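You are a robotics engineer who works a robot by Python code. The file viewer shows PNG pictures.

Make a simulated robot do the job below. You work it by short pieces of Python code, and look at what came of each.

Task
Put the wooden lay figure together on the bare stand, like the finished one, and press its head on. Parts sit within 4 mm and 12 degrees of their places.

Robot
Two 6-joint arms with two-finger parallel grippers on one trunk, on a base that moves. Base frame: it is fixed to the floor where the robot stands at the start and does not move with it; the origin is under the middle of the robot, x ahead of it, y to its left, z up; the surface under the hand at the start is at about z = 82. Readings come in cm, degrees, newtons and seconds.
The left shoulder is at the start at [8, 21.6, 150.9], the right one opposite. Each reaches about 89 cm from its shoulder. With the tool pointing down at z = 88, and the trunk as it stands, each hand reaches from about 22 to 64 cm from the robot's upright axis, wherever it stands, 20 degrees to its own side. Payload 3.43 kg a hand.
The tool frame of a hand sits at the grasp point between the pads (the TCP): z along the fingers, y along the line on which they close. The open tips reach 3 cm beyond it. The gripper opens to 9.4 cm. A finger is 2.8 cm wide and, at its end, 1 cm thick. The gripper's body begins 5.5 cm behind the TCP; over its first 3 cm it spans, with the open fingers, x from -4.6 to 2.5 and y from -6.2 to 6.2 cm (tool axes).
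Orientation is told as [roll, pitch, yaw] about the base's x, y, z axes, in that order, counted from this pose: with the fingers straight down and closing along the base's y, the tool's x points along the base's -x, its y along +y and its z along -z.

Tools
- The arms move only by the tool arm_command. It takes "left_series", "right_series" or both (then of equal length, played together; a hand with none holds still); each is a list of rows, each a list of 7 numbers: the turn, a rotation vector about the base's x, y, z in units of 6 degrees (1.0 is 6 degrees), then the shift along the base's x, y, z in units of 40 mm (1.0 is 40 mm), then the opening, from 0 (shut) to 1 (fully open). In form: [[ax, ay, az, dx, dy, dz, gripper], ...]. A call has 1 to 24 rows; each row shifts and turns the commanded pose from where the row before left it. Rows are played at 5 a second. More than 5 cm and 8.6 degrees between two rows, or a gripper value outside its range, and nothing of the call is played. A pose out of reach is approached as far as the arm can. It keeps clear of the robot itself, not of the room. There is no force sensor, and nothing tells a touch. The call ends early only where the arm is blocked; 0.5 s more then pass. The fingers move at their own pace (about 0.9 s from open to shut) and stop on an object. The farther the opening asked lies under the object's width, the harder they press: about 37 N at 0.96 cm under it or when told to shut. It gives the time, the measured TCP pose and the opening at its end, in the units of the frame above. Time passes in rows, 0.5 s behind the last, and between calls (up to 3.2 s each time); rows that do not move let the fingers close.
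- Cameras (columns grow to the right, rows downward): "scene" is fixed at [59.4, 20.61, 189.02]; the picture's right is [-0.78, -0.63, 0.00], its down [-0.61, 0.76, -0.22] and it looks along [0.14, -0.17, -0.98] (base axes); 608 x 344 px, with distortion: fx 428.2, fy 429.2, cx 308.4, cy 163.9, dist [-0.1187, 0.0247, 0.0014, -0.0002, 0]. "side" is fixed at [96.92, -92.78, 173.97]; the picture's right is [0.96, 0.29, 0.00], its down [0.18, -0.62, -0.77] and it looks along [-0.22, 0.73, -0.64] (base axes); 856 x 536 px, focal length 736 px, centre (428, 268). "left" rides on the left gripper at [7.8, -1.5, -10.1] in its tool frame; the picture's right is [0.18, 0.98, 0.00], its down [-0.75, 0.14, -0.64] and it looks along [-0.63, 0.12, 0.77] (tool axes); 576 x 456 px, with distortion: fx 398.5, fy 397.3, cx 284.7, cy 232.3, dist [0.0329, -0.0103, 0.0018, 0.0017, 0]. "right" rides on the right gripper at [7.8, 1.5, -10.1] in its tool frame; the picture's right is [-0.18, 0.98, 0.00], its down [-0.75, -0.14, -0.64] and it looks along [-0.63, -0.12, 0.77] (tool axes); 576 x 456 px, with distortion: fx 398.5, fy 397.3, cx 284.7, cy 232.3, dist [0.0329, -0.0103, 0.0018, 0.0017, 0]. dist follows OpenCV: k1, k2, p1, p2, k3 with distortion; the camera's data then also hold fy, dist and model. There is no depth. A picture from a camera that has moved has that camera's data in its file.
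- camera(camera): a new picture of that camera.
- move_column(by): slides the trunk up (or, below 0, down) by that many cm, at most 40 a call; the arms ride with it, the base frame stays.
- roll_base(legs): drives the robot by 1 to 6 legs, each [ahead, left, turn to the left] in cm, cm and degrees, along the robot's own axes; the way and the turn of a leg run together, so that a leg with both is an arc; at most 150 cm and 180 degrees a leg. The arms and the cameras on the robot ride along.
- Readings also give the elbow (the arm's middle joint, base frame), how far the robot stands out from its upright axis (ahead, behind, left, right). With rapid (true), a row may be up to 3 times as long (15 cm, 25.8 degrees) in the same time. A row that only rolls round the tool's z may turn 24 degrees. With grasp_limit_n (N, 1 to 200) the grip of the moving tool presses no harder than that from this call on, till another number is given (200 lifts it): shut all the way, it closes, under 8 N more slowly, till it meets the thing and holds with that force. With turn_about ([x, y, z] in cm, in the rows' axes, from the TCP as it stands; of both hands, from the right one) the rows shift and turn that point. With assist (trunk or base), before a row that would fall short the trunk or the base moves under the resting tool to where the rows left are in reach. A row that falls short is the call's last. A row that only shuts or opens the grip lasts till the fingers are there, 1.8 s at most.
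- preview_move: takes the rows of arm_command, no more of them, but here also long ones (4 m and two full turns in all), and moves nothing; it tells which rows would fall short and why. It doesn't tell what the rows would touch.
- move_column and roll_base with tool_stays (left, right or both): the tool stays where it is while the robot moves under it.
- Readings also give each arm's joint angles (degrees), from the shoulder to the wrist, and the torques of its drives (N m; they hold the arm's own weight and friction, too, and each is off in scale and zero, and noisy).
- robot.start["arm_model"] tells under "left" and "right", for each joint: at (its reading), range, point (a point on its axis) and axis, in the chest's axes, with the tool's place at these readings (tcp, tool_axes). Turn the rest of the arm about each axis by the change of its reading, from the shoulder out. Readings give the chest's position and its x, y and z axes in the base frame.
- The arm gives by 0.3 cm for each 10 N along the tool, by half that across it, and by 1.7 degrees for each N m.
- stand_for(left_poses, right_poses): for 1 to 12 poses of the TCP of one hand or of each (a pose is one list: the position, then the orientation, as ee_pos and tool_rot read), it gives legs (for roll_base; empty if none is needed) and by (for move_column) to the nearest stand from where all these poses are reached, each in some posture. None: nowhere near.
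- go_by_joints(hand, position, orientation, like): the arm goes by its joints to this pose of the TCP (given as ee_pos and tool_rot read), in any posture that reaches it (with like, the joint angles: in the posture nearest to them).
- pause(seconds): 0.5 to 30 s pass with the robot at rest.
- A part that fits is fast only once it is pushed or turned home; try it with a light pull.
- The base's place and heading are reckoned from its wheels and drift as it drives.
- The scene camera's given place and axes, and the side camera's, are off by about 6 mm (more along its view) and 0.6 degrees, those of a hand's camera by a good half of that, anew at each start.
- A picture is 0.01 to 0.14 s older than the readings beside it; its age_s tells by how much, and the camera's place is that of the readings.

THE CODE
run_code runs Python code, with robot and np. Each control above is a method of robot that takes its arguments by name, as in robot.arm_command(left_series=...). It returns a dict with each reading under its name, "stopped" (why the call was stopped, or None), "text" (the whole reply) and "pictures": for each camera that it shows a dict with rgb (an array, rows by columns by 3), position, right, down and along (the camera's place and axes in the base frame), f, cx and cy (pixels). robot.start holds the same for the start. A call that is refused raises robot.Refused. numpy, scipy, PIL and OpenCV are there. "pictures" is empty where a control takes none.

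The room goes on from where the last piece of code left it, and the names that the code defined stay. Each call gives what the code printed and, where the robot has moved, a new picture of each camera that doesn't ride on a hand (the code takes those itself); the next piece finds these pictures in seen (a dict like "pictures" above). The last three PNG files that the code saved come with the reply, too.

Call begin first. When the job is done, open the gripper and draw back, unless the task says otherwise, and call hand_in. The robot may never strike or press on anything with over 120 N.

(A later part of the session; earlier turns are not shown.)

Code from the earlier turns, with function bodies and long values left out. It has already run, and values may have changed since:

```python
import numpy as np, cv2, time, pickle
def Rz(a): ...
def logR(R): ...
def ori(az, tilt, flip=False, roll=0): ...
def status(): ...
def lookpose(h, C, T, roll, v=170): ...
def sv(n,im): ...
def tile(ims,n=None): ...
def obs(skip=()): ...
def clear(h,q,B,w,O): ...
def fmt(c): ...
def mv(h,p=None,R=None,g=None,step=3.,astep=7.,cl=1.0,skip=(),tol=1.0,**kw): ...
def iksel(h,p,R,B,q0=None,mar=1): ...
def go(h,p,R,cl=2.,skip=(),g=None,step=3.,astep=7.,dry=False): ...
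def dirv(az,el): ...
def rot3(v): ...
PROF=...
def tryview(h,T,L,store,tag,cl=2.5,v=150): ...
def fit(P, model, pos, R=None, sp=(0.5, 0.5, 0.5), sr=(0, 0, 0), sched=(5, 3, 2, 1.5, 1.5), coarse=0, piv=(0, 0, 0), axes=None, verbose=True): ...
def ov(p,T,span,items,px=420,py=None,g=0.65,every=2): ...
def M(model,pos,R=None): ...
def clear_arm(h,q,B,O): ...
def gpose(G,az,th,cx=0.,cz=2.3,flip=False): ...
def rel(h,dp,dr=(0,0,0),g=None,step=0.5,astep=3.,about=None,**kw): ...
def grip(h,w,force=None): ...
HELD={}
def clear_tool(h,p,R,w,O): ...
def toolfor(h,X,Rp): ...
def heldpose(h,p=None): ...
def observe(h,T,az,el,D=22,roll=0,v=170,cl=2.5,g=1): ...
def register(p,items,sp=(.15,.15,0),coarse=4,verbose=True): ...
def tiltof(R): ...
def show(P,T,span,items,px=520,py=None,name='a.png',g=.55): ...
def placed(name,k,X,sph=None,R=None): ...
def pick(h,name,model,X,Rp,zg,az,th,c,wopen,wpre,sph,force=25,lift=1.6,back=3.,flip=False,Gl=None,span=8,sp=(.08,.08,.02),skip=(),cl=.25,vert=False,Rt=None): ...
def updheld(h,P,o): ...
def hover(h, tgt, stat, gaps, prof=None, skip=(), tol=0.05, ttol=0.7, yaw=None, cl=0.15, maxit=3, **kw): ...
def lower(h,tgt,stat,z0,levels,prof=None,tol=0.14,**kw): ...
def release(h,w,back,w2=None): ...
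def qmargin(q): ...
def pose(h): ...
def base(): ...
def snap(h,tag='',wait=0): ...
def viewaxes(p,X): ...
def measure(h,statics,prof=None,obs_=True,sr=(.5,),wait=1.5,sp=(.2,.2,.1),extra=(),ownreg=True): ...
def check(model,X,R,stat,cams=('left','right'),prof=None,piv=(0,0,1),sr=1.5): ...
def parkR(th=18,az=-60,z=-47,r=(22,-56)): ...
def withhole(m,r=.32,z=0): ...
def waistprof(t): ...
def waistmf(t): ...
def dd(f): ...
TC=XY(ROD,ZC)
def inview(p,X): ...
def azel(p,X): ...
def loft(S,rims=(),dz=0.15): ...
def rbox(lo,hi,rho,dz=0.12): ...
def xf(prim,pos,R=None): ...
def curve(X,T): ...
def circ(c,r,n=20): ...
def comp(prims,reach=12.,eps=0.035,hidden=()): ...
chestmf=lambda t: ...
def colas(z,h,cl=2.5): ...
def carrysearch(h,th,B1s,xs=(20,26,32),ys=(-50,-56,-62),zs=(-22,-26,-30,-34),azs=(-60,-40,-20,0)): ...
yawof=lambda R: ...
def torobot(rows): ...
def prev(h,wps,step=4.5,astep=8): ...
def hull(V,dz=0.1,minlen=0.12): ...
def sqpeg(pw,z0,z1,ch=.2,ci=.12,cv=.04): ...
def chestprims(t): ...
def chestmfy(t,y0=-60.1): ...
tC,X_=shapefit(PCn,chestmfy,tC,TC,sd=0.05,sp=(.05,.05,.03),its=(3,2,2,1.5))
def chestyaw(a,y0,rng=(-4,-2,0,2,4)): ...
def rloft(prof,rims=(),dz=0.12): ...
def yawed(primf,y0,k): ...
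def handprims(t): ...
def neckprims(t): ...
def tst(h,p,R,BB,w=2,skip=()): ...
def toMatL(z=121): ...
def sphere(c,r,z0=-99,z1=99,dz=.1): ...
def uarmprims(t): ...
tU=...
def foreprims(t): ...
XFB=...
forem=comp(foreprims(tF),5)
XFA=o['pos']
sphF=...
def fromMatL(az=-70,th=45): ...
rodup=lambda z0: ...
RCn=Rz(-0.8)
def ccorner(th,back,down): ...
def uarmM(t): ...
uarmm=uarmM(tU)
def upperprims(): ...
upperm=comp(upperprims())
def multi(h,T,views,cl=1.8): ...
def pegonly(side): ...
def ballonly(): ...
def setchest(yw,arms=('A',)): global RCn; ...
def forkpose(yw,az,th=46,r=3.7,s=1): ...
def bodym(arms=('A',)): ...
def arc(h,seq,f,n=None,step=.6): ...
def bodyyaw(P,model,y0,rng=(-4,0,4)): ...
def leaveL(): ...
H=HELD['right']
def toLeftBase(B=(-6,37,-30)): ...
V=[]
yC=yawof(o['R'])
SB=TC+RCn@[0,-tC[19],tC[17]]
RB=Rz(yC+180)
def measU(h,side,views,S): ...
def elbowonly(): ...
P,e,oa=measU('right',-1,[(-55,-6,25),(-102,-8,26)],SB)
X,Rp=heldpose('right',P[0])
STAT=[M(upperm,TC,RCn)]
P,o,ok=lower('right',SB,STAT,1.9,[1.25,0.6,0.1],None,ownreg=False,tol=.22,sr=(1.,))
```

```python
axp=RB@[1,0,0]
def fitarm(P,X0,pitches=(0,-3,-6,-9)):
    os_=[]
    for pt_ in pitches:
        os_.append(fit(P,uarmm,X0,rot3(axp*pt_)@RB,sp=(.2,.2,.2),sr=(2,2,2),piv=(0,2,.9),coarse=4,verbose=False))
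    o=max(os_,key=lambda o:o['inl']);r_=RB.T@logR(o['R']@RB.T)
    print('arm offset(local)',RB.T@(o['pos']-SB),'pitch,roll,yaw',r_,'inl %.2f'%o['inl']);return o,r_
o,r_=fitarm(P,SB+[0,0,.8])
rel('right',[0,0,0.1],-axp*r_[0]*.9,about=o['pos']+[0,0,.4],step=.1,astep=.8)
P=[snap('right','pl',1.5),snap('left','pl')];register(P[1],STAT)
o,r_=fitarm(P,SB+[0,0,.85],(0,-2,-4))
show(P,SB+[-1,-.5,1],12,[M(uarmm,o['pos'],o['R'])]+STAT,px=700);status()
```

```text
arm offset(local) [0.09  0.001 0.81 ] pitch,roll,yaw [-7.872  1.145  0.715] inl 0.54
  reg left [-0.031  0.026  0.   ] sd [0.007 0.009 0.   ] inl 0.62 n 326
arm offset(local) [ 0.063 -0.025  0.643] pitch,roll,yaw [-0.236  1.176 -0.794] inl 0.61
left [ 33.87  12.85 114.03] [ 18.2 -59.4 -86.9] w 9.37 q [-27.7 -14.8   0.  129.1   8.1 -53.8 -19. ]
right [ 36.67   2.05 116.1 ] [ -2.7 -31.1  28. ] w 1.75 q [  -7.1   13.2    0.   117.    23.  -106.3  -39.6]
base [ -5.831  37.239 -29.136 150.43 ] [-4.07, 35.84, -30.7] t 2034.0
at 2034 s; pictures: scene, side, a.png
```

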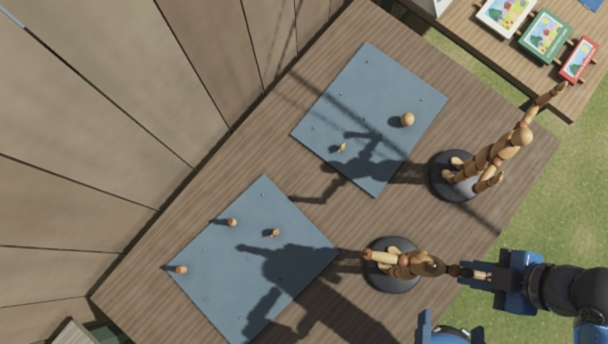

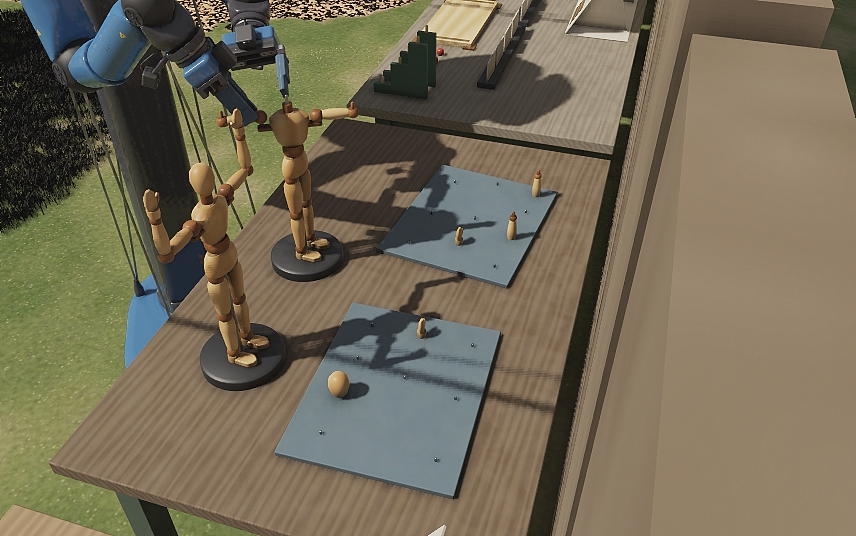

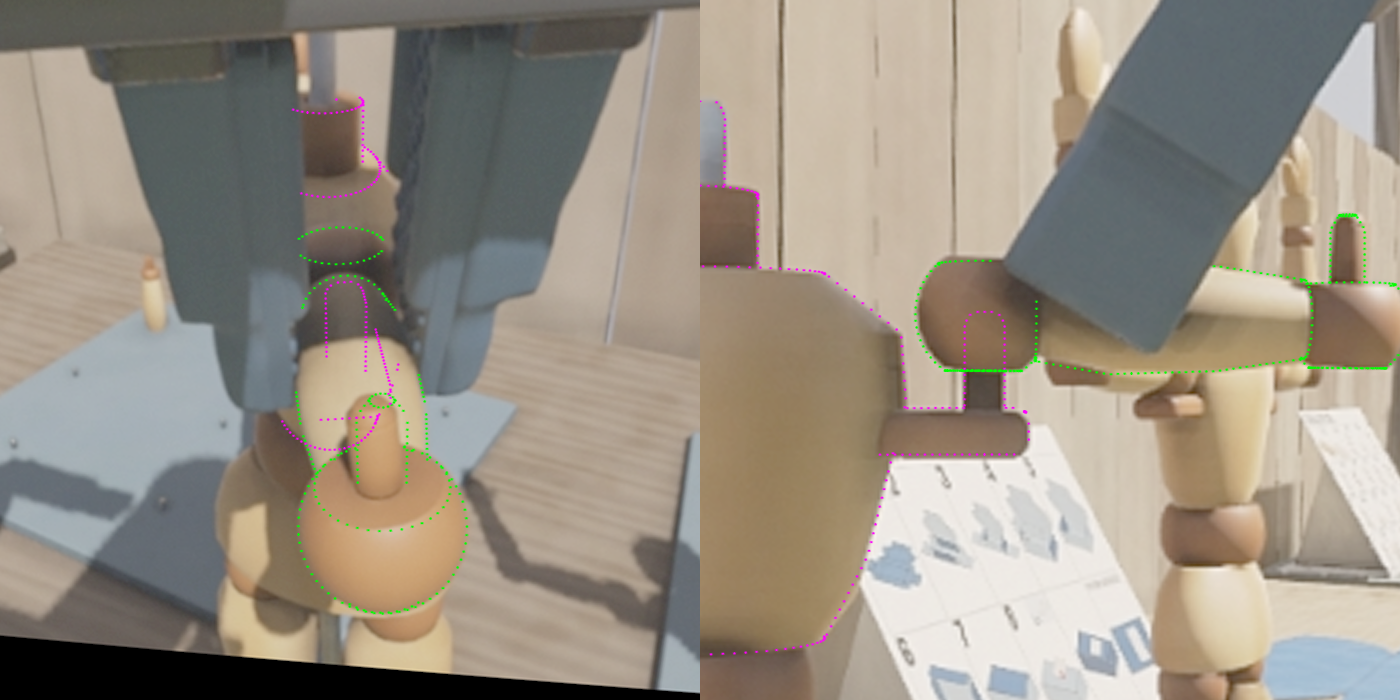

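```python
for k in range(6):
    z=(o['pos']-SB)[2]
    if z<0.06: break
    rel('right',[0,0,-min(.2,z+.03)],-axp*r_[0]*.8 if abs(r_[0])>.8 else (0,0,0),about=o['pos']+[0,0,.4],step=.1,astep=.8)
    P=[snap('right','pl',1.5),snap('left','pl')];register(P[1],STAT,verbose=False)
    o,r_=fitarm(P,SB+[0,0,max(z-.15,0)],(0,-2,-4))
    if r_[0]<-5: break
show(P,SB+[-1,-.5,1],12,[M(uarmm,o['pos'],o['R'])]+STAT,px=700);status()
```

```text
arm offset(local) [0.067 0.004 0.548] pitch,roll,yaw [-0.581  1.053 -0.738] inl 0.61
arm offset(local) [ 0.134 -0.005  0.454] pitch,roll,yaw [-1.132  0.213 -0.   ] inl 0.61
arm offset(local) [0.148 0.003 0.346] pitch,roll,yaw [-0.876  0.832 -0.645] inl 0.60
arm offset(local) [0.095 0.005 0.328] pitch,roll,yaw [-0.734  0.603 -0.891] inl 0.64
arm offset(local) [0.131 0.012 0.158] pitch,roll,yaw [-0.723 -0.16  -0.907] inl 0.64
arm offset(local) [0.135 0.002 0.056] pitch,roll,yaw [-0.993 -0.716  0.23 ] inl 0.61
left [ 33.8   12.92 114.2 ] [ 18.3 -59.3 -87. ] w 9.37 q [-27.7 -14.8   0.  129.1   8.1 -53.8 -19. ]
right [ 36.67   2.03 115.62] [ -2.7 -30.2  27.9] w 1.76 q [  -7.4   13.2    0.   116.    22.2 -105.9  -39.9]
base [ -6.122  37.271 -29.136 150.4  ] [-4.07, 35.84, -30.7] t 2046.6
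at 2047 s; pictures: scene, side, a.png
```

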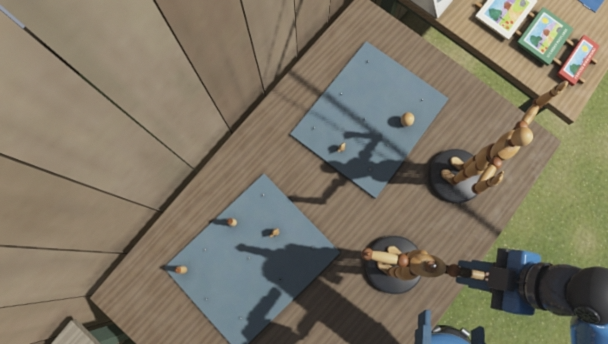

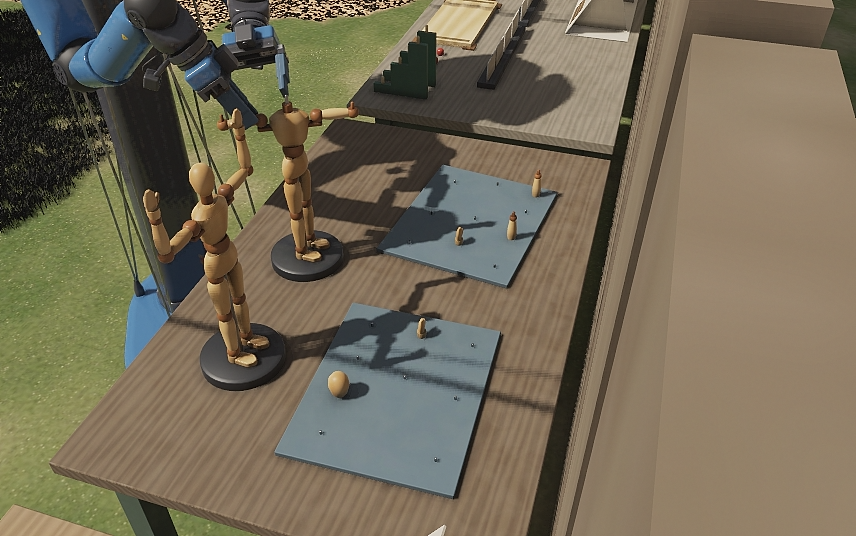

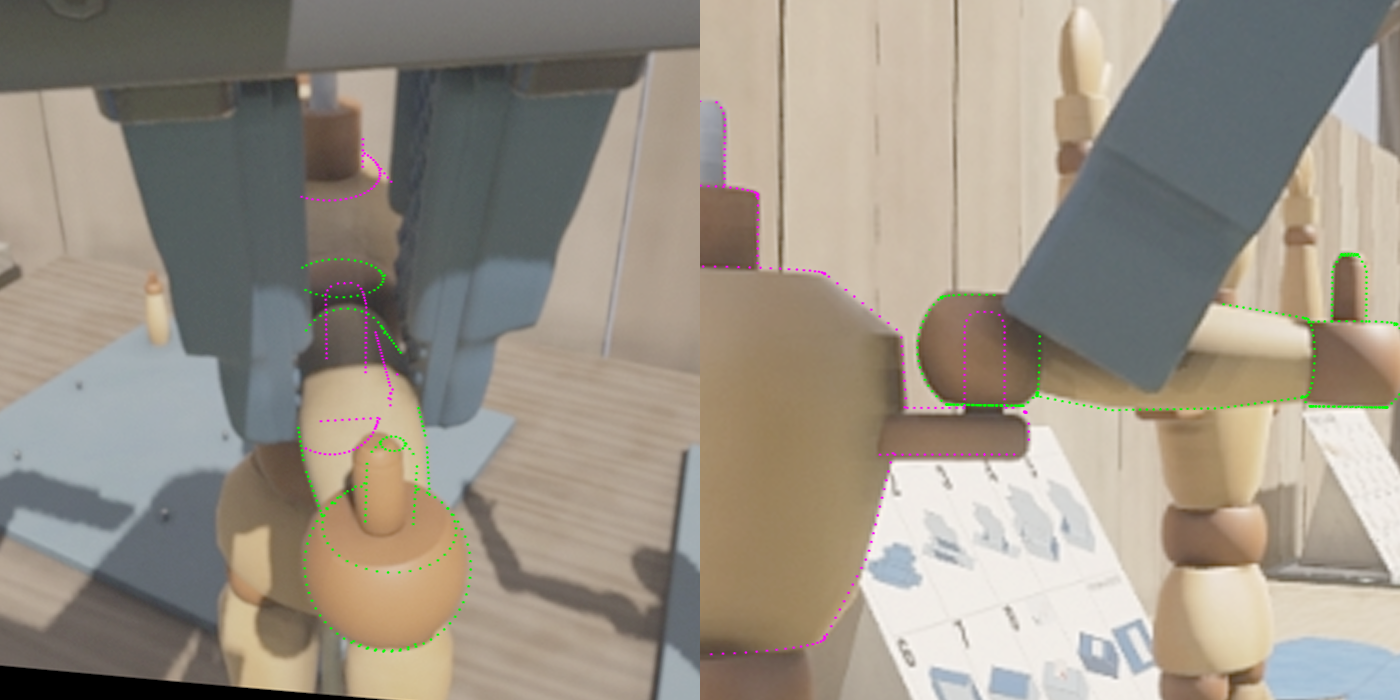

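```python
rel('right',[0,0,0.12],step=.1)
im0=ov(snap('left','pl',1.0),SB+[-1.5,-.8,1],12,[],700,330)
grip('right',2.15)
a=snap('left','pl',1.5);im1=ov(a,SB+[-1.5,-.8,1],12,[],700,330)
Hh=release('right',3.2,[np.array([0,0,1.0]),RB@np.array([0,1.5,4.0])])
P=[snap('right','pl',1.5),snap('left','pl')];register(P[1],STAT);register(P[0],STAT)
o,r_=fitarm(P,SB+[0,0,.05],(0,-2,-4))
sv('b.png',tile([im0,im1,ov(P[1],SB+[-1.5,-.8,1],12,[],700,330)],1))
setchest(yC,('A','B'))
show(P,SB+[-1,-.5,1],14,[M(uarmm,o['pos'],o['R'])]+STAT,px=700);status()
```

```text
reg left [0.037 0.06  0.   ] sd [0.009 0.007 0.   ] inl 0.63 n 326
  reg right [-0.066 -0.022  0.   ] sd [0.009 0.015 0.   ] inl 0.47 n 315
arm offset(local) [0.17  0.041 0.077] pitch,roll,yaw [ 0.411 -0.725  0.626] inl 0.55
left [ 33.88  12.89 114.17] [ 18.  -59.3 -86.8] w 9.37 q [-27.7 -14.8   0.  129.1   8.1 -53.8 -18.9]
right [ 35.39   1.5  119.86] [ -2.8 -29.3  28.1] w 3.21 q [  -6.2   16.4    0.   121.4   23.4 -114.9  -37.8]
base [ -5.96   37.226 -29.136 150.29 ] [-4.06, 35.84, -30.7] t 2058.2
at 2058 s; pictures: scene, side, b.png, a.png
```

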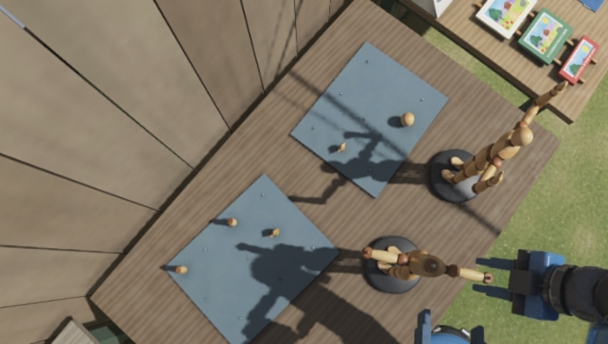

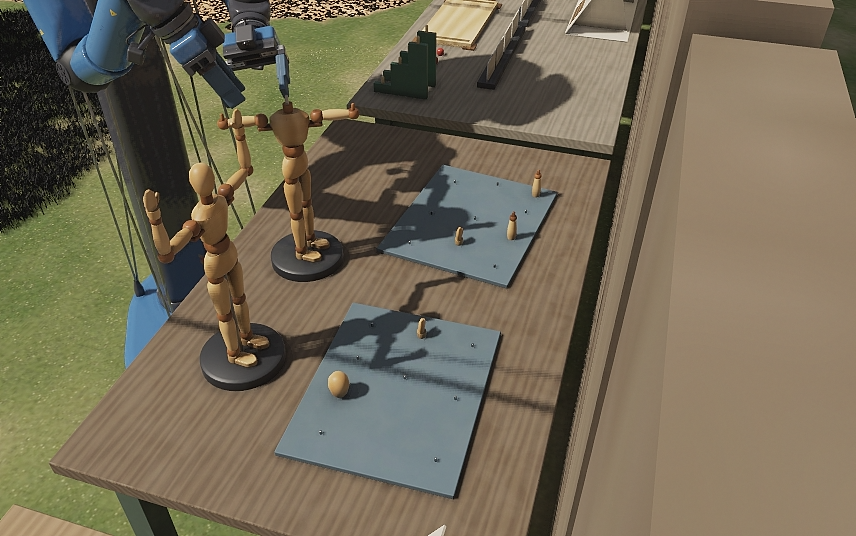

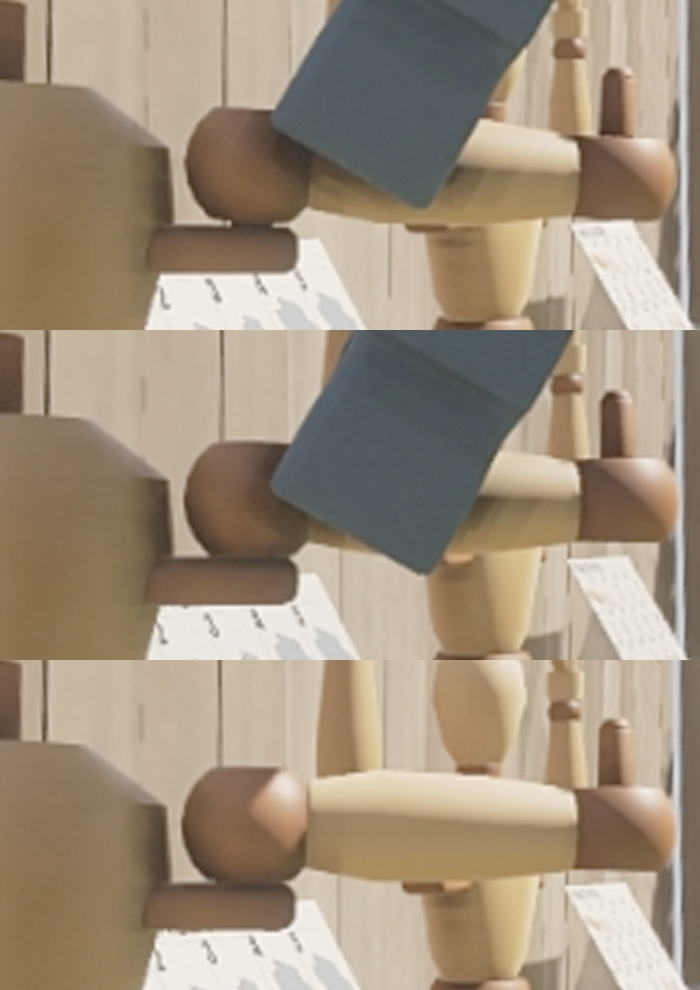

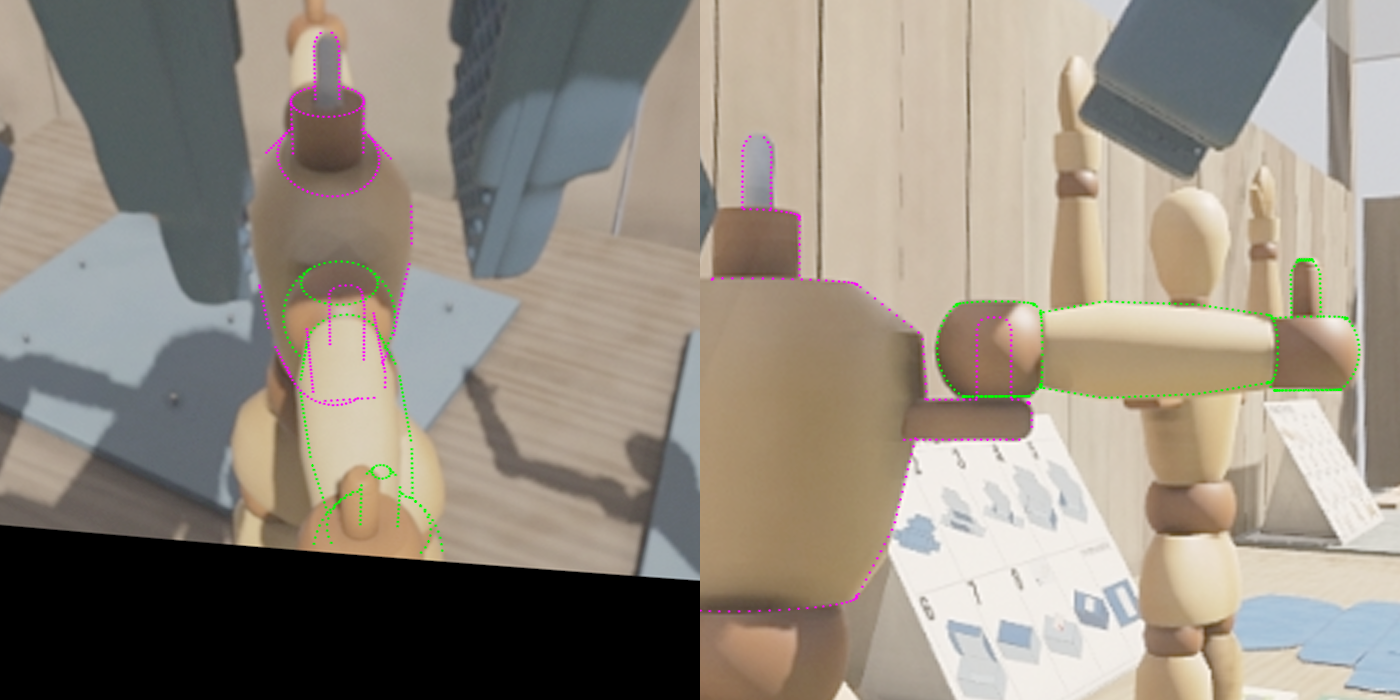

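```python
R=pose('right')[1];rel('right',RB@np.array([0,3,1.]),step=1.5);grip('right',9.4)
V=[];tryview('right',TC+[0,0,5],[(28,22,0,34),(0,15,0,34)],V,'chk',2)
print(parkR())
tryview('left',TC+[0,0,5],[(-62,8,0,30),(-100,15,0,30)],V,'chk',2)
def fitupper(V,y0):
    oc=max([fit(V,upperm,TC,Rz(y0+d),sp=(.2,.2,.1),sr=(0,0,2),verbose=False) for d in (-3,0,3)],key=lambda o:o['inl']);y=yawof(oc['R']);print('chest',oc['pos']-TC,'yaw %.2f inl %.2f'%(y,oc['inl']))
    out={'chest':oc}
    for k,s in (('A',1),('B',-1)):
        S=oc['pos']+oc['R']@[0,s*tC[19],tC[17]];R0=Rz(y+(0 if s>0 else 180))
        o=max([fit(V,uarmm,S,Rz(d)@R0,sp=(.06,.06,.1),sr=(1,1,2),verbose=False) for d in (-3,0,3)],key=lambda o:o['inl'])
        print(k,R0.T@(o['pos']-S),'pitch,roll,yaw',R0.T@logR(o['R']@R0.T),'inl %.2f'%o['inl'],'elbow',o['pos']+o['R']@[0,tU[0],tU[5]]);out[k]=o
    return out
U=fitupper(V,yC-2)
sv('a.png',tile([ov(a,TC+[0,0,4],27,[M(upperm,U['chest']['pos'],U['chest']['R'])]+[M(uarmm,U[k]['pos'],U[k]['R']) for k in 'AB'],750,420) for a in V],2))
```

```text
['right hand out of reach, approached as far as the arm can: row 2 (row 2: joint 5 at its end (1 is at the shoulder); short by 1.2 cm and 1.0 degrees)']
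Traceback (most recent call last):
  File "code222", line 1, in <module>
    R=pose('right')[1];rel('right',RB@np.array([0,3,1.]),step=1.5);grip('right',9.4)
                       ~~~^^^^^^^^^^^^^^^^^^^^^^^^^^^^^^^^^^^^^^^^
RuntimeError: stopped or short
at 2059 s; pictures: scene, side
```

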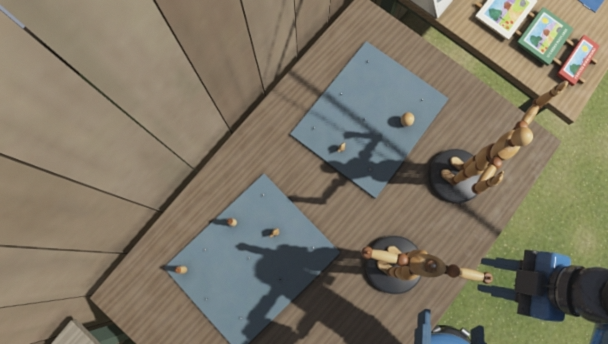

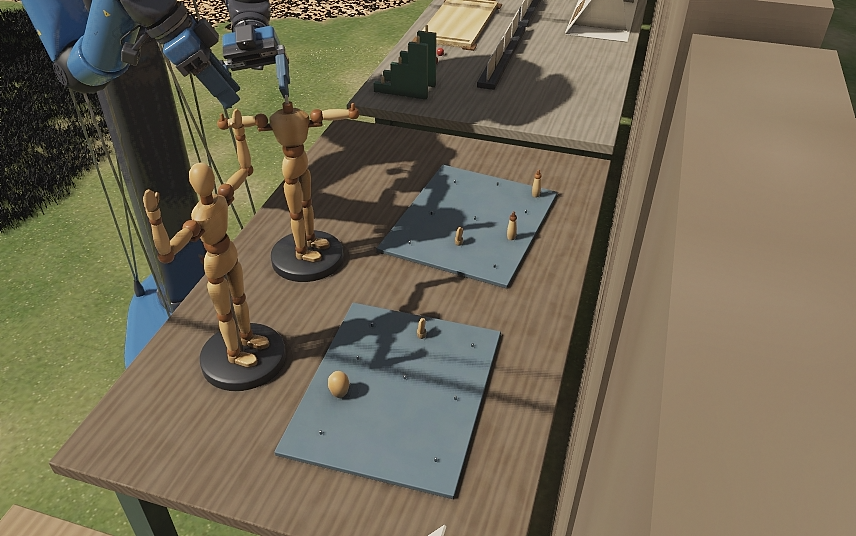

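```python
status();p,R=pose('right')
print(mv('right',p+RB@np.array([0,2,1.]),ori(29,45),cl=1.5,step=1.5,astep=4));grip('right',9.4)
V=[];tryview('right',TC+[0,0,5],[(28,15,0,36),(5,10,0,34)],V,'chk',2)
print(parkR())
tryview('left',TC+[0,0,5],[(-62,8,0,30),(-100,10,0,30)],V,'chk',2)
def fitupper(V,y0):
    oc=max([fit(V,upperm,TC,Rz(y0+d),sp=(.2,.2,.1),sr=(0,0,2),verbose=False) for d in (-3,0,3)],key=lambda o:o['inl']);y=yawof(oc['R']);print('chest',oc['pos']-TC,'yaw %.2f inl %.2f'%(y,oc['inl']))
    out={'chest':oc}
    for k,s in (('A',1),('B',-1)):
        S=oc['pos']+oc['R']@[0,s*tC[19],tC[17]];R0=Rz(y+(0 if s>0 else 180))
        o=max([fit(V,uarmm,S,Rz(d)@R0,sp=(.06,.06,.1),sr=(1,1,2),verbose=False) for d in (-3,0,3)],key=lambda o:o['inl'])
        print(k,R0.T@(o['pos']-S),'pitch,roll,yaw',R0.T@logR(o['R']@R0.T),'inl %.2f'%o['inl'],'elbow',o['pos']+o['R']@[0,tU[0],tU[5]]);out[k]=o
    return out
U=fitupper(V,yC-2)
sv('a.png',tile([ov(a,TC+[0,0,4],27,[M(upperm,U['chest']['pos'],U['chest']['R'])]+[M(uarmm,U[k]['pos'],U[k]['R']) for k in 'AB'],750,420) for a in V],2))
```

```text
left [ 33.85  12.87 114.17] [ 18.1 -59.3 -86.8] w 9.37 q [-27.7 -14.8   0.  129.1   8.1 -53.8 -19. ]
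right [ 34.55   1.01 120.02] [ -3.3 -29.8  28.2] w 3.21 q [  -5.1   15.6    0.   122.8   23.8 -115.   -38.2]
base [ -6.01   37.194 -29.136 150.29 ] [-4.06, 35.84, -30.7] t 2058.9
(array([-0.075,  0.001,  0.09 ]), array([0.137, 0.19 , 0.214]))
skip 5 10 no ik
(array([ 0.013, -0.012, -0.03 ]), array([-0.101,  0.094, -0.193]))
chest [-0.003  0.069 -0.011] yaw -62.95 inl 0.64
A [ 0.091 -0.057  0.035] pitch,roll,yaw [-0.34   0.924 -0.743] inl 0.61 elbow [ 52.627  12.836 113.431]
B [ 0.045 -0.048  0.034] pitch,roll,yaw [ 0.147  0.038 -0.67 ] inl 0.71 elbow [ 33.02    3.179 113.484]
at 2078 s; pictures: scene, side, a.png
```

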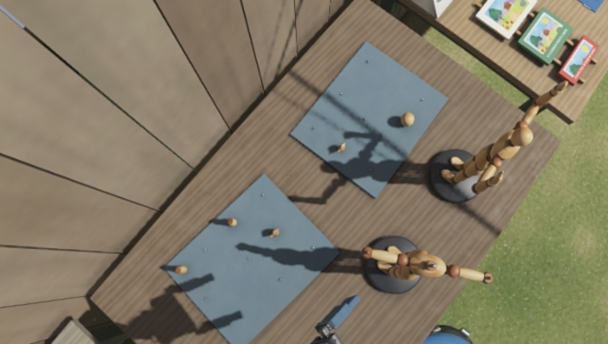

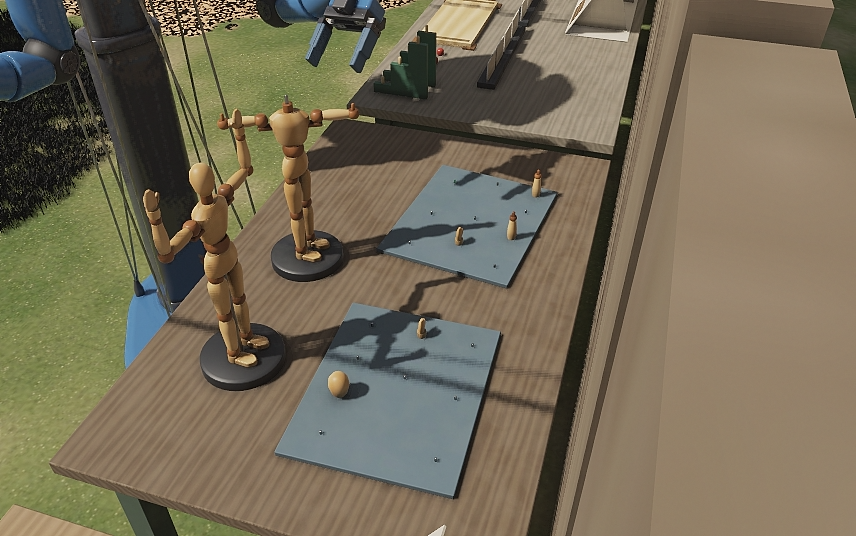

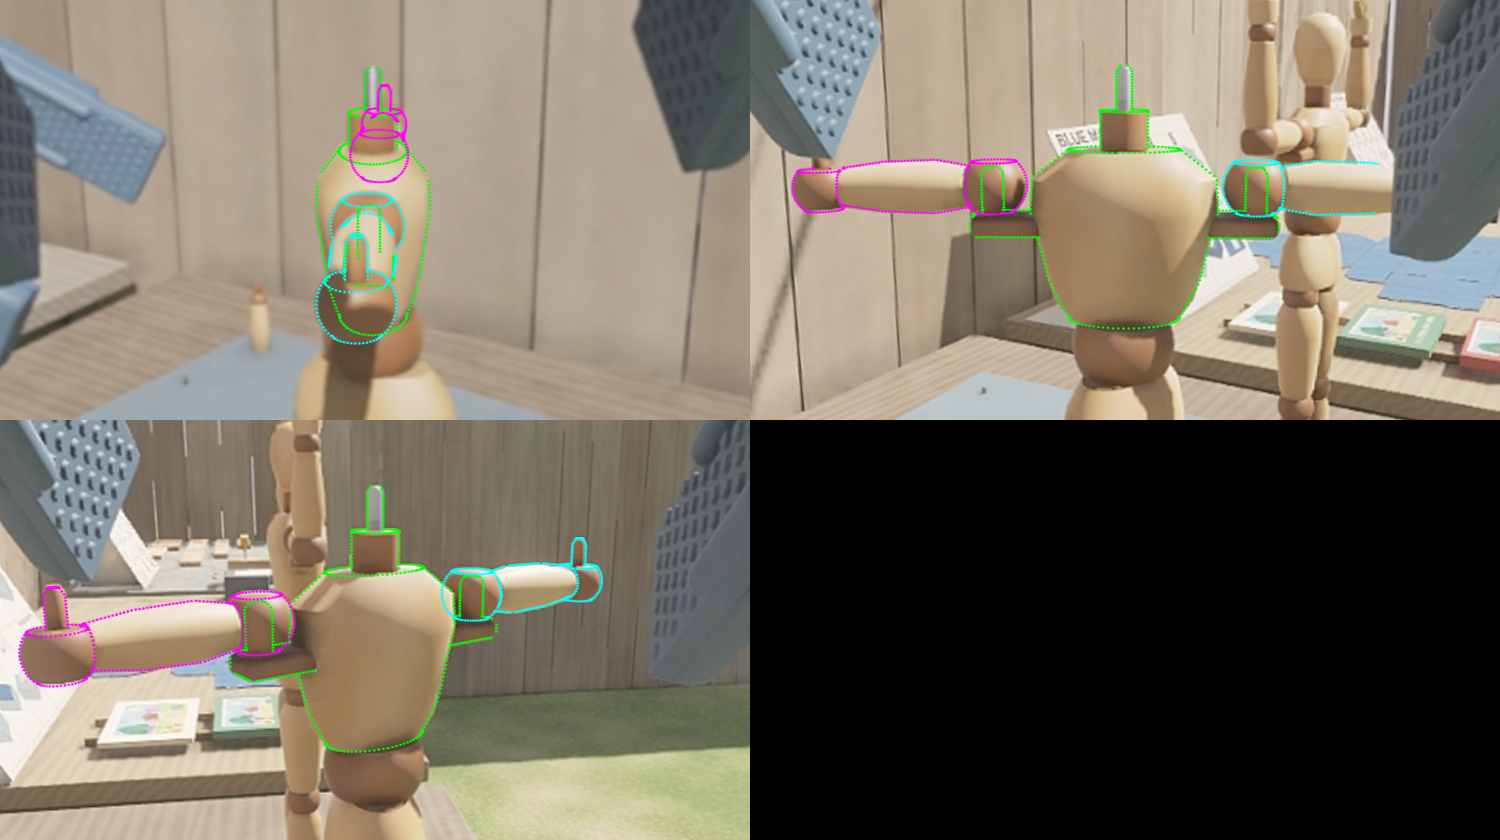

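```python
yC=-63.7;setchest(yC,('A','B'))
def elb(s): return TC+RCn@[0,s*(tC[19]+tU[0]),tC[17]+tU[5]]
EA,EB=elb(1),elb(-1);print(EA,EB)
b=base();cFo=ccorner(45,0,1.05);print(cFo)
for nm,X in (('foreA',XFA),('foreB',XFB)):
  for az in (-7.3,-97.3):
    p,R=gpose(X+[0,0,1.3],az,45,cFo[0],cFo[2])
    print(nm,az,[tst('left',p,R,list(b[:3])+[z]) for z in (120,124,128)],[fmt(c) for c in sorted(clear_tool('left',p,R,3.0,obs((nm,'foreA'))))[2:5]])
for E in (EA,EB):
    print([tst('left',*gpose(E+[0,0,1.3+dz],yC,45,cFo[0],cFo[2]),b) for dz in (0,3)],fmt(min(clear_tool('left',*gpose(E+[0,0,1.3],yC,45,cFo[0],cFo[2]),3,obs()))))
    T=E+[0,0,1.5]
    for az,el,D in ((-15,5,26),(-5,5,30),(5,8,30),(30,0,23),(45,0,23),(55,5,28)):
        p,R=lookpose('right',T-dirv(az,el)*D,T,0,170);q=iksel('right',p,R,b)
        print('   ',az,None if q is None else (round(qmargin(q)),fmt(clear('right',q,b,9.4,obs())),fmt(min(clear_arm('right',q,b,obs())))))
```

```text
[ 52.649  12.837 113.445] [ 32.967   3.11  113.445]
[np.float64(0.657537879754125), 0, np.float64(2.257537879754125)]
foreA -7.3 [(50, '5.0 upper/table'), (46, '8.0 elbow/table'), (40, '10.5 elbow/table')] ['2.1 fin+/table', '2.1 fin-/table', '3.2 cam/table']
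foreA -97.3 [None, None, None] ['2.1 fin+/table', '2.1 fin-/table', '3.2 cam/table']
foreB -7.3 [(41, '7.4 elbow/table'), (36, '9.7 elbow/table'), (28, '12.1 fore/handL')] ['2.1 fin+/table', '2.1 fin-/table', '2.4 body/handL']
foreB -97.3 [None, None, None] ['2.1 fin+/table', '2.1 fin-/table', '3.2 cam/table']
[(32, '18.4 fore/uarmA'), (28, '20.6 fore/uarmA')] -0.1 tip-/uarmA
    -15 (25, '2.0 tip-/rod', '14.7 arm/column')
    -5 (16, '3.0 tip-/uarmB', '16.9 arm/column')
    5 (16, '2.8 tip-/uarmB', '18.2 fore/uarmB')
    30 (38, '0.5 cam/uarmB', '9.0 fore/uarmB')
    45 (28, '-0.4 tip+/chest', '6.0 fore/fig')
    55 (14, '-2.3 body/fig', '6.7 fore/fig')
[(31, '15.5 arm/column'), (28, '16.4 arm/column')] -0.1 tip+/uarmB
    -15 None
    -5 None
    5 None
    30 (14, '7.9 tip-/uarmB', '23.0 arm/column')
    45 (4, '7.9 tip-/uarmB', '24.1 fore/uarmB')
    55 None
at 2078 s; pictures: none, as the robot has not moved
```

```python
toMatL(126);status()
RF0=Rz(-7.3);PROF['fore']=[(0,.72),(1.3,.96),(3.2,.81),(4.6,.63),(5.05,.73),(5.52,.57),(5.53,.33),(6.53,.33)]
grip('left',3.2)
a2,o2=pick('left','foreA',forem,XFA,RF0,1.3,-7.3,45,cFo,3.2,2.6,sphF,force=25,lift=1.6,back=4.0,span=9)
status()
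```

```text
left [65.54 28.92 99.78] [  0.4 -42.  -46.9] w 9.37 q [ 15.4  25.7   0.  109.7  20.3 -97.3 -21.8]
right [-13.9  -23.31  78.8 ] [ -0.2 -18.2 -90.7] w 9.41 q [ 69.1  -5.9   0.  118.2   2.6 -94.2  -8.5]
base [ -5.988  37.145 -29.136 126.13 ] [-4.06, 35.84, -30.7] t 2084.3
grasp clearance 0.3 tip+/table
  L-c [ 0.18  -0.231  3.84 ] inl 0.88 [-0.042 -0.132  0.008]
  L-c [-0.022  0.082  0.719] inl 0.94 [-0.081 -0.035 -0.035]
  L-c [-0.048  0.005 -0.028] inl 0.91 [-0.125 -0.063 -0.074]
  closed w 1.8 in tool [ 0.598 -0.027  2.214] tilt [ 0.054 -0.   ] inl 0.90
  lifted w 1.8 in tool [ 0.593 -0.019  2.209] tilt [ 0.179 -0.014] inl 0.81
left [82.78 37.69 87.89] [  0.2 -45.   -8.8] w 1.8 q [ 19.8  35.5   0.   67.7  -1.9 -58.2   2.5]
right [-13.89 -23.31  78.76] [ -0.2 -18.2 -90.7] w 9.41 q [ 69.1  -5.9   0.  118.1   2.5 -94.1  -8.5]
base [ -5.978  37.145 -29.136 126.12 ] [-4.06, 35.84, -30.7] t 2105.3
at 2105 s; pictures: scene, side, a.png
```

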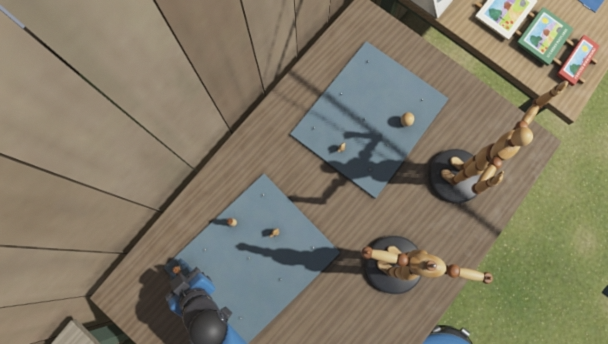

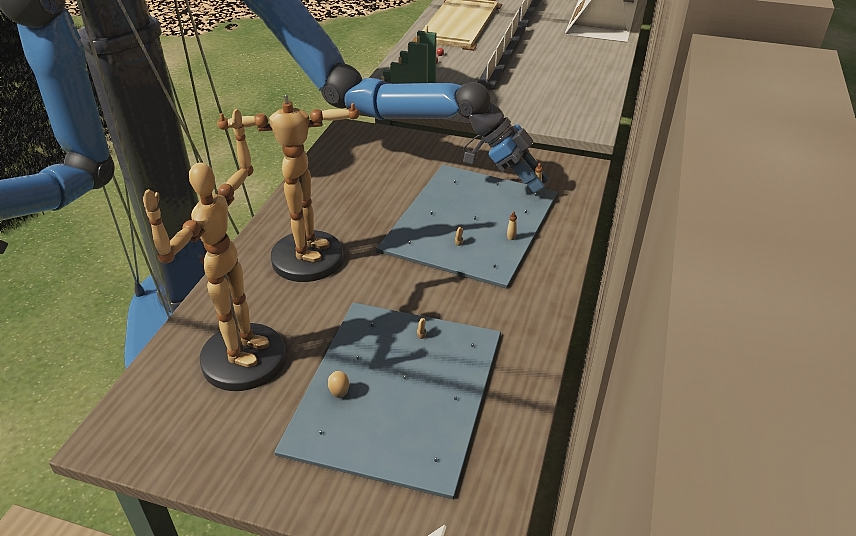

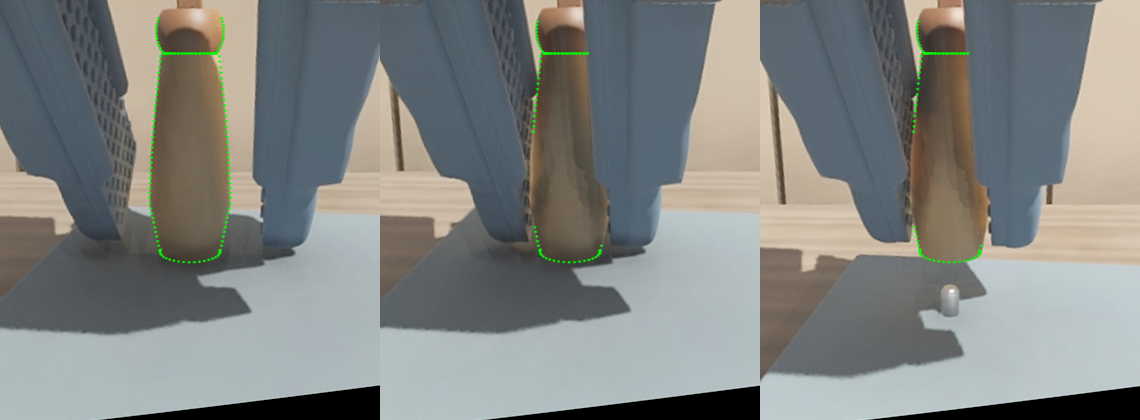

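```python
fromMatL(-64,45)
H=HELD['left']
def elbm():
    Pm=uarmprims(tU);return comp([xf(q_,[0,-tU[0],-tU[5]]) for q_ in Pm[1:]],9)
elbowm=elbm()
RA=Rz(yC);STAT=[M(elbowm,EA,RA)]
observe('right',EA+[0,0,2.5],-8,5,29,cl=2)
p,R=toolfor('left',EA+[0,0,3.0],Rz(yC))
print(go('left',p,R,cl=1.2))
P,o=measure('left',STAT,PROF['fore'],sr=(.7,))
print(o['pos']-EA,tiltof(o['R']))
show(P,EA+[0,0,3.5],12,[M(H['model'],o['pos'],o['R'])]+STAT,px=650)
status()
```

```text
(array([-0.155,  0.146, -0.016]), array([ 0.158,  0.254, -0.245]))
  reg left [0.048 0.008 0.   ] sd [0.007 0.007 0.   ] inl 0.58 n 158
  reg right [-0.04  -0.043  0.   ] sd [0.014 0.01  0.   ] inl 0.60 n 240
  view left [-0.012  0.     0.198] inl 0.81 n 80
  view right [-0.066  0.013 -0.19 ] inl 0.88 n 42
[0.073 0.215 2.894] [ 0.092 -0.002]
left [ 53.26  11.04 119.58] [ -0.3 -44.8 -65.1] w 1.8 q [ -7.2  19.6   0.  109.5  19.  -87.9 -20.8]
right [ 37.8   12.57 118.88] [-14.4 -52.6   8.3] w 9.41 q [-34.6  -1.1   0.  130.5 -11.2 -76.5  -0.1]
base [ -5.954  37.356 -29.136 149.93 ] [-4.07, 35.84, -30.7] t 2123.7
at 2124 s; pictures: scene, side, a.png
```

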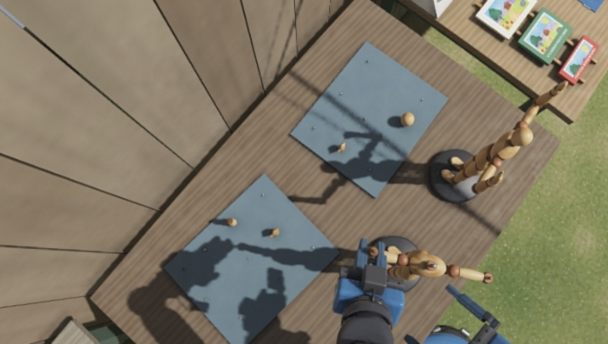

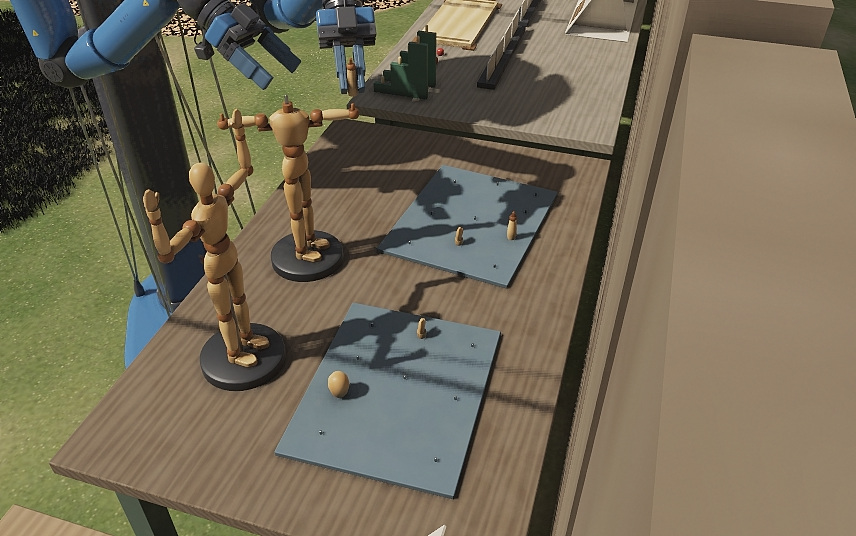

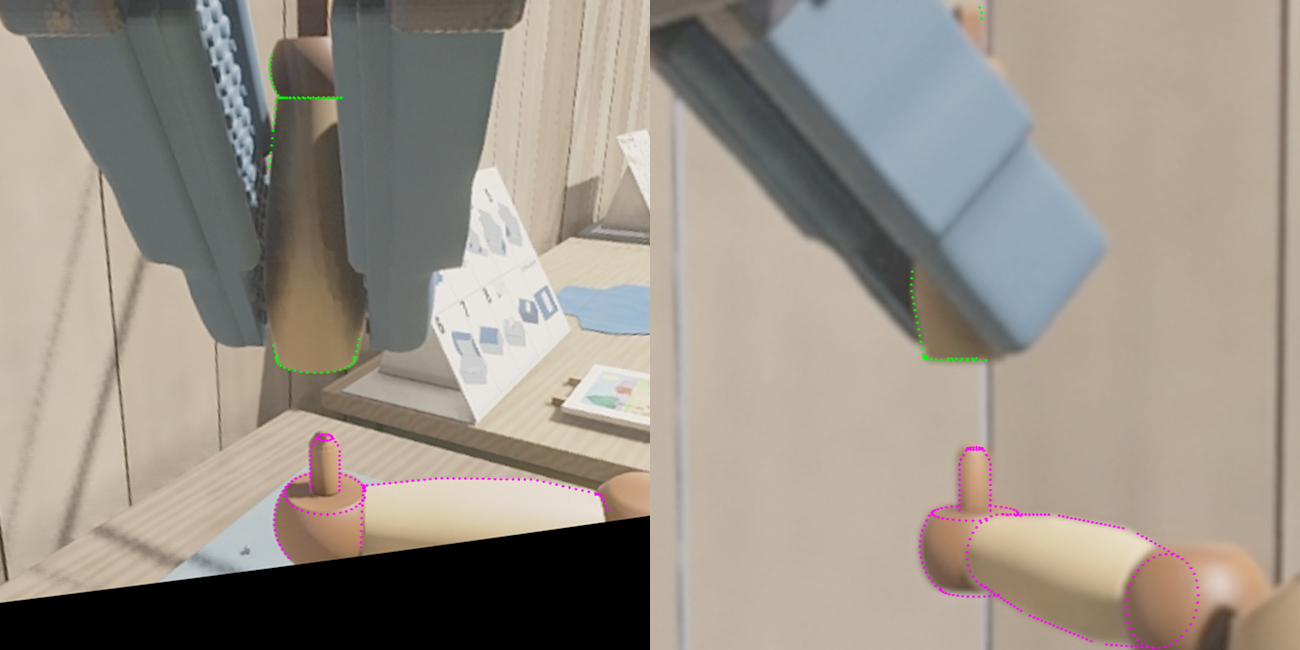

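```python
Pm=[xf(q_,[0,-tU[0],-tU[5]]) for q_ in uarmprims(tU)];elbowm=comp(Pm[1:3],9,hidden=[Pm[0],Pm[3]])
STAT=[M(elbowm,EA,RA)]
P,o=hover('left',EA+[0,0,1.2],STAT,[0.8,0.3],PROF['fore'],skip=('uarmA',),sr=(.4,))
show(P,EA+[0,0,1.3],6,[M(H['model'],o['pos'],o['R'])]+STAT,px=600)
```

```text
reg left [ 0.049 -0.049  0.   ] sd [0.008 0.01  0.   ] inl 0.62 n 95
  reg right [-0.035 -0.092  0.   ] sd [0.017 0.018 0.   ] inl 0.80 n 106
  view left [-0.01  -0.001  0.151] inl 0.81 n 81
  view right [-0.056  0.013 -0.054] inl 0.87 n 46
offset [0.056 0.23  1.644] tilt [0.243 0.144] yaw err 0.0
  reg left [0.056 0.003 0.   ] sd [0.008 0.01  0.   ] inl 0.52 n 118
  reg right [-0.032 -0.066  0.   ] sd [0.015 0.018 0.   ] inl 0.76 n 106
  view left [0.006 0.001 0.032] inl 0.86 n 80
  view right [ 0.025 -0.007  0.048] inl 0.81 n 36
offset [-0.     0.005  0.902] tilt [0.299 0.14 ] yaw err 0.0
  reg left [ 0.001 -0.026  0.   ] sd [0.007 0.008 0.   ] inl 0.66 n 113
  reg right [-0.029 -0.055  0.   ] sd [0.016 0.018 0.   ] inl 0.71 n 106
  view left [ 0.004  0.004 -0.053] inl 0.91 n 85
  view right [-0.029 -0.003  0.025] inl 0.83 n 35
offset [-0.106 -0.051  0.32 ] tilt [0.261 0.179] yaw err 0.0
  reg left [ 0.032 -0.024  0.   ] sd [0.007 0.008 0.   ] inl 0.57 n 119
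  reg right [-0.027 -0.056  0.   ] sd [0.016 0.018 0.   ] inl 0.73 n 106
  view left [-0.002  0.004  0.044] inl 0.90 n 81
  view right [-0.027 -0.01   0.01 ] inl 0.83 n 36
offset [-0.036 -0.071  0.348] tilt [0.283 0.134] yaw err 0.0
  reg left [ 0.03  -0.017  0.   ] sd [0.007 0.009 0.   ] inl 0.57 n 115
  reg right [-0.03  -0.058  0.   ] sd [0.016 0.018 0.   ] inl 0.75 n 106
  view left [0.001 0.006 0.019] inl 0.90 n 82
  view right [0.036 0.014 0.033] inl 0.82 n 38
offset [ 0.021 -0.018  0.328] tilt [0.27  0.113] yaw err 0.0
at 2137 s; pictures: scene, side, a.png
```

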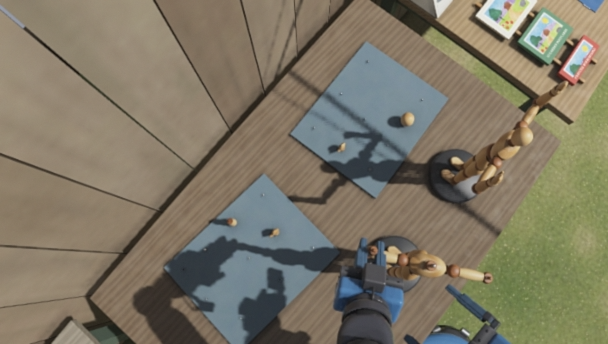

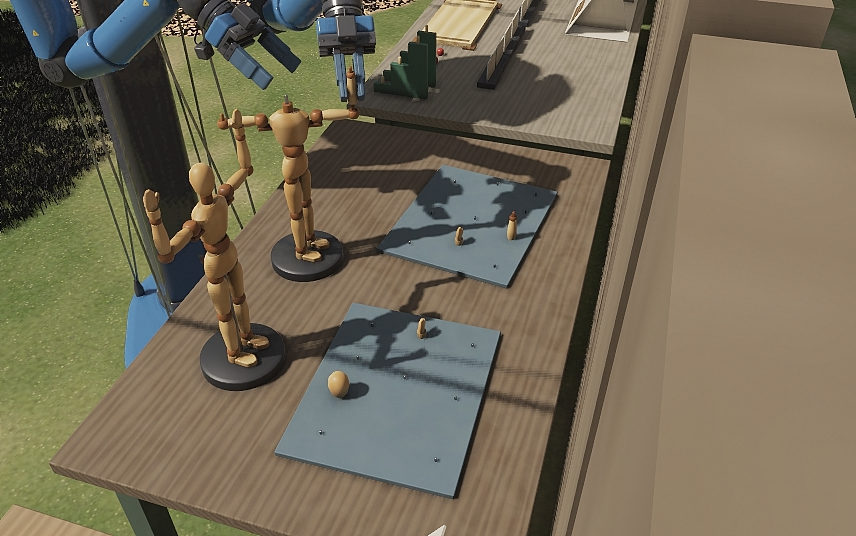

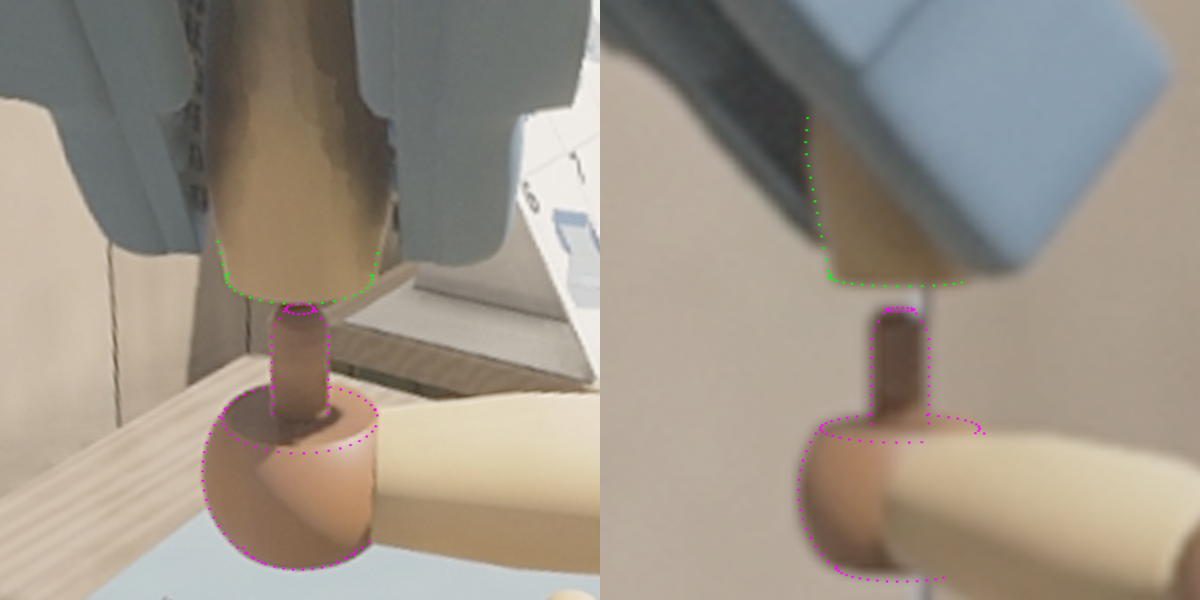

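```python
def seatfore(E,RE,STAT,z0,name):
    P,o,ok=lower('left',E,STAT,z0,[0.85,0.35],PROF['fore'],ownreg=True,tol=.2,sr=(.5,))
    if not ok: return P,o
    Rf=o['R'];R=pose('left')[1];u=-R[:,2]
    release('left',2.6,[u*1.0,u*5.5])
    P,o=check(forem,E,Rf,STAT,prof=PROF['fore'],piv=(0,0,1.3));placed(name,None,E,sphF)
    return P,o
P,o=seatfore(EA,RA,STAT,1.53,'foreA')
show(P,EA+[0,0,2.8],10,[M(forem,o['pos'],o['R'])]+STAT,px=650);status()
```

```text
reg left [ 0.016 -0.039  0.   ] sd [0.01  0.009 0.   ] inl 0.61 n 88
  reg right [ 0.002 -0.121  0.   ] sd [0.02  0.021 0.   ] inl 0.69 n 78
  view left [-0.004 -0.004  0.013] inl 0.85 n 84
  view right [-0.001  0.037  0.053] inl 0.82 n 38
level 0.85 offset [-0.002  0.066  0.84 ] tilt [0.299 0.117] slip [0.007 0.005 0.012]
  reg left [-0.005 -0.092  0.   ] sd [0.011 0.011 0.   ] inl 0.63 n 67
  reg right [ 0.094 -0.065  0.   ] sd [0.021 0.021 0.   ] inl 0.57 n 69
  view left [ 0.004 -0.002 -0.089] inl 0.88 n 89
  view right [-0.045 -0.069  0.064] inl 0.77 n 39
level 0.35 offset [0.03 0.09 0.36] tilt [0.296 0.218] slip [ 0.017 -0.012 -0.072]
  reg left [ 0.027 -0.017  0.   ] sd [0.012 0.012 0.   ] inl 0.77 n 56
  reg right [ 0.048 -0.142  0.   ] sd [0.03  0.021 0.   ] inl 0.86 n 43
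  view left [-0.05  -0.031 -1.476] inl 0.82 n 211
  view right [-0.052  0.011 -0.922] inl 0.90 n 223
placed offset [0.002 0.026 0.013] tilt [-0.496  1.625]
left [ 51.31  15.07 121.72] [ -0.3 -44.8 -65.1] w 2.59 q [ -4.4  16.5   0.  118.9  20.9 -94.6 -20.5]
right [ 37.78  12.51 119.01] [-14.4 -52.6   8.3] w 9.41 q [-34.6  -1.1   0.  130.5 -11.2 -76.5  -0.1]
base [ -5.964  37.356 -29.136 149.93 ] [-4.06, 35.84, -30.7] t 2147.9
at 2148 s; pictures: scene, side, a.png
```

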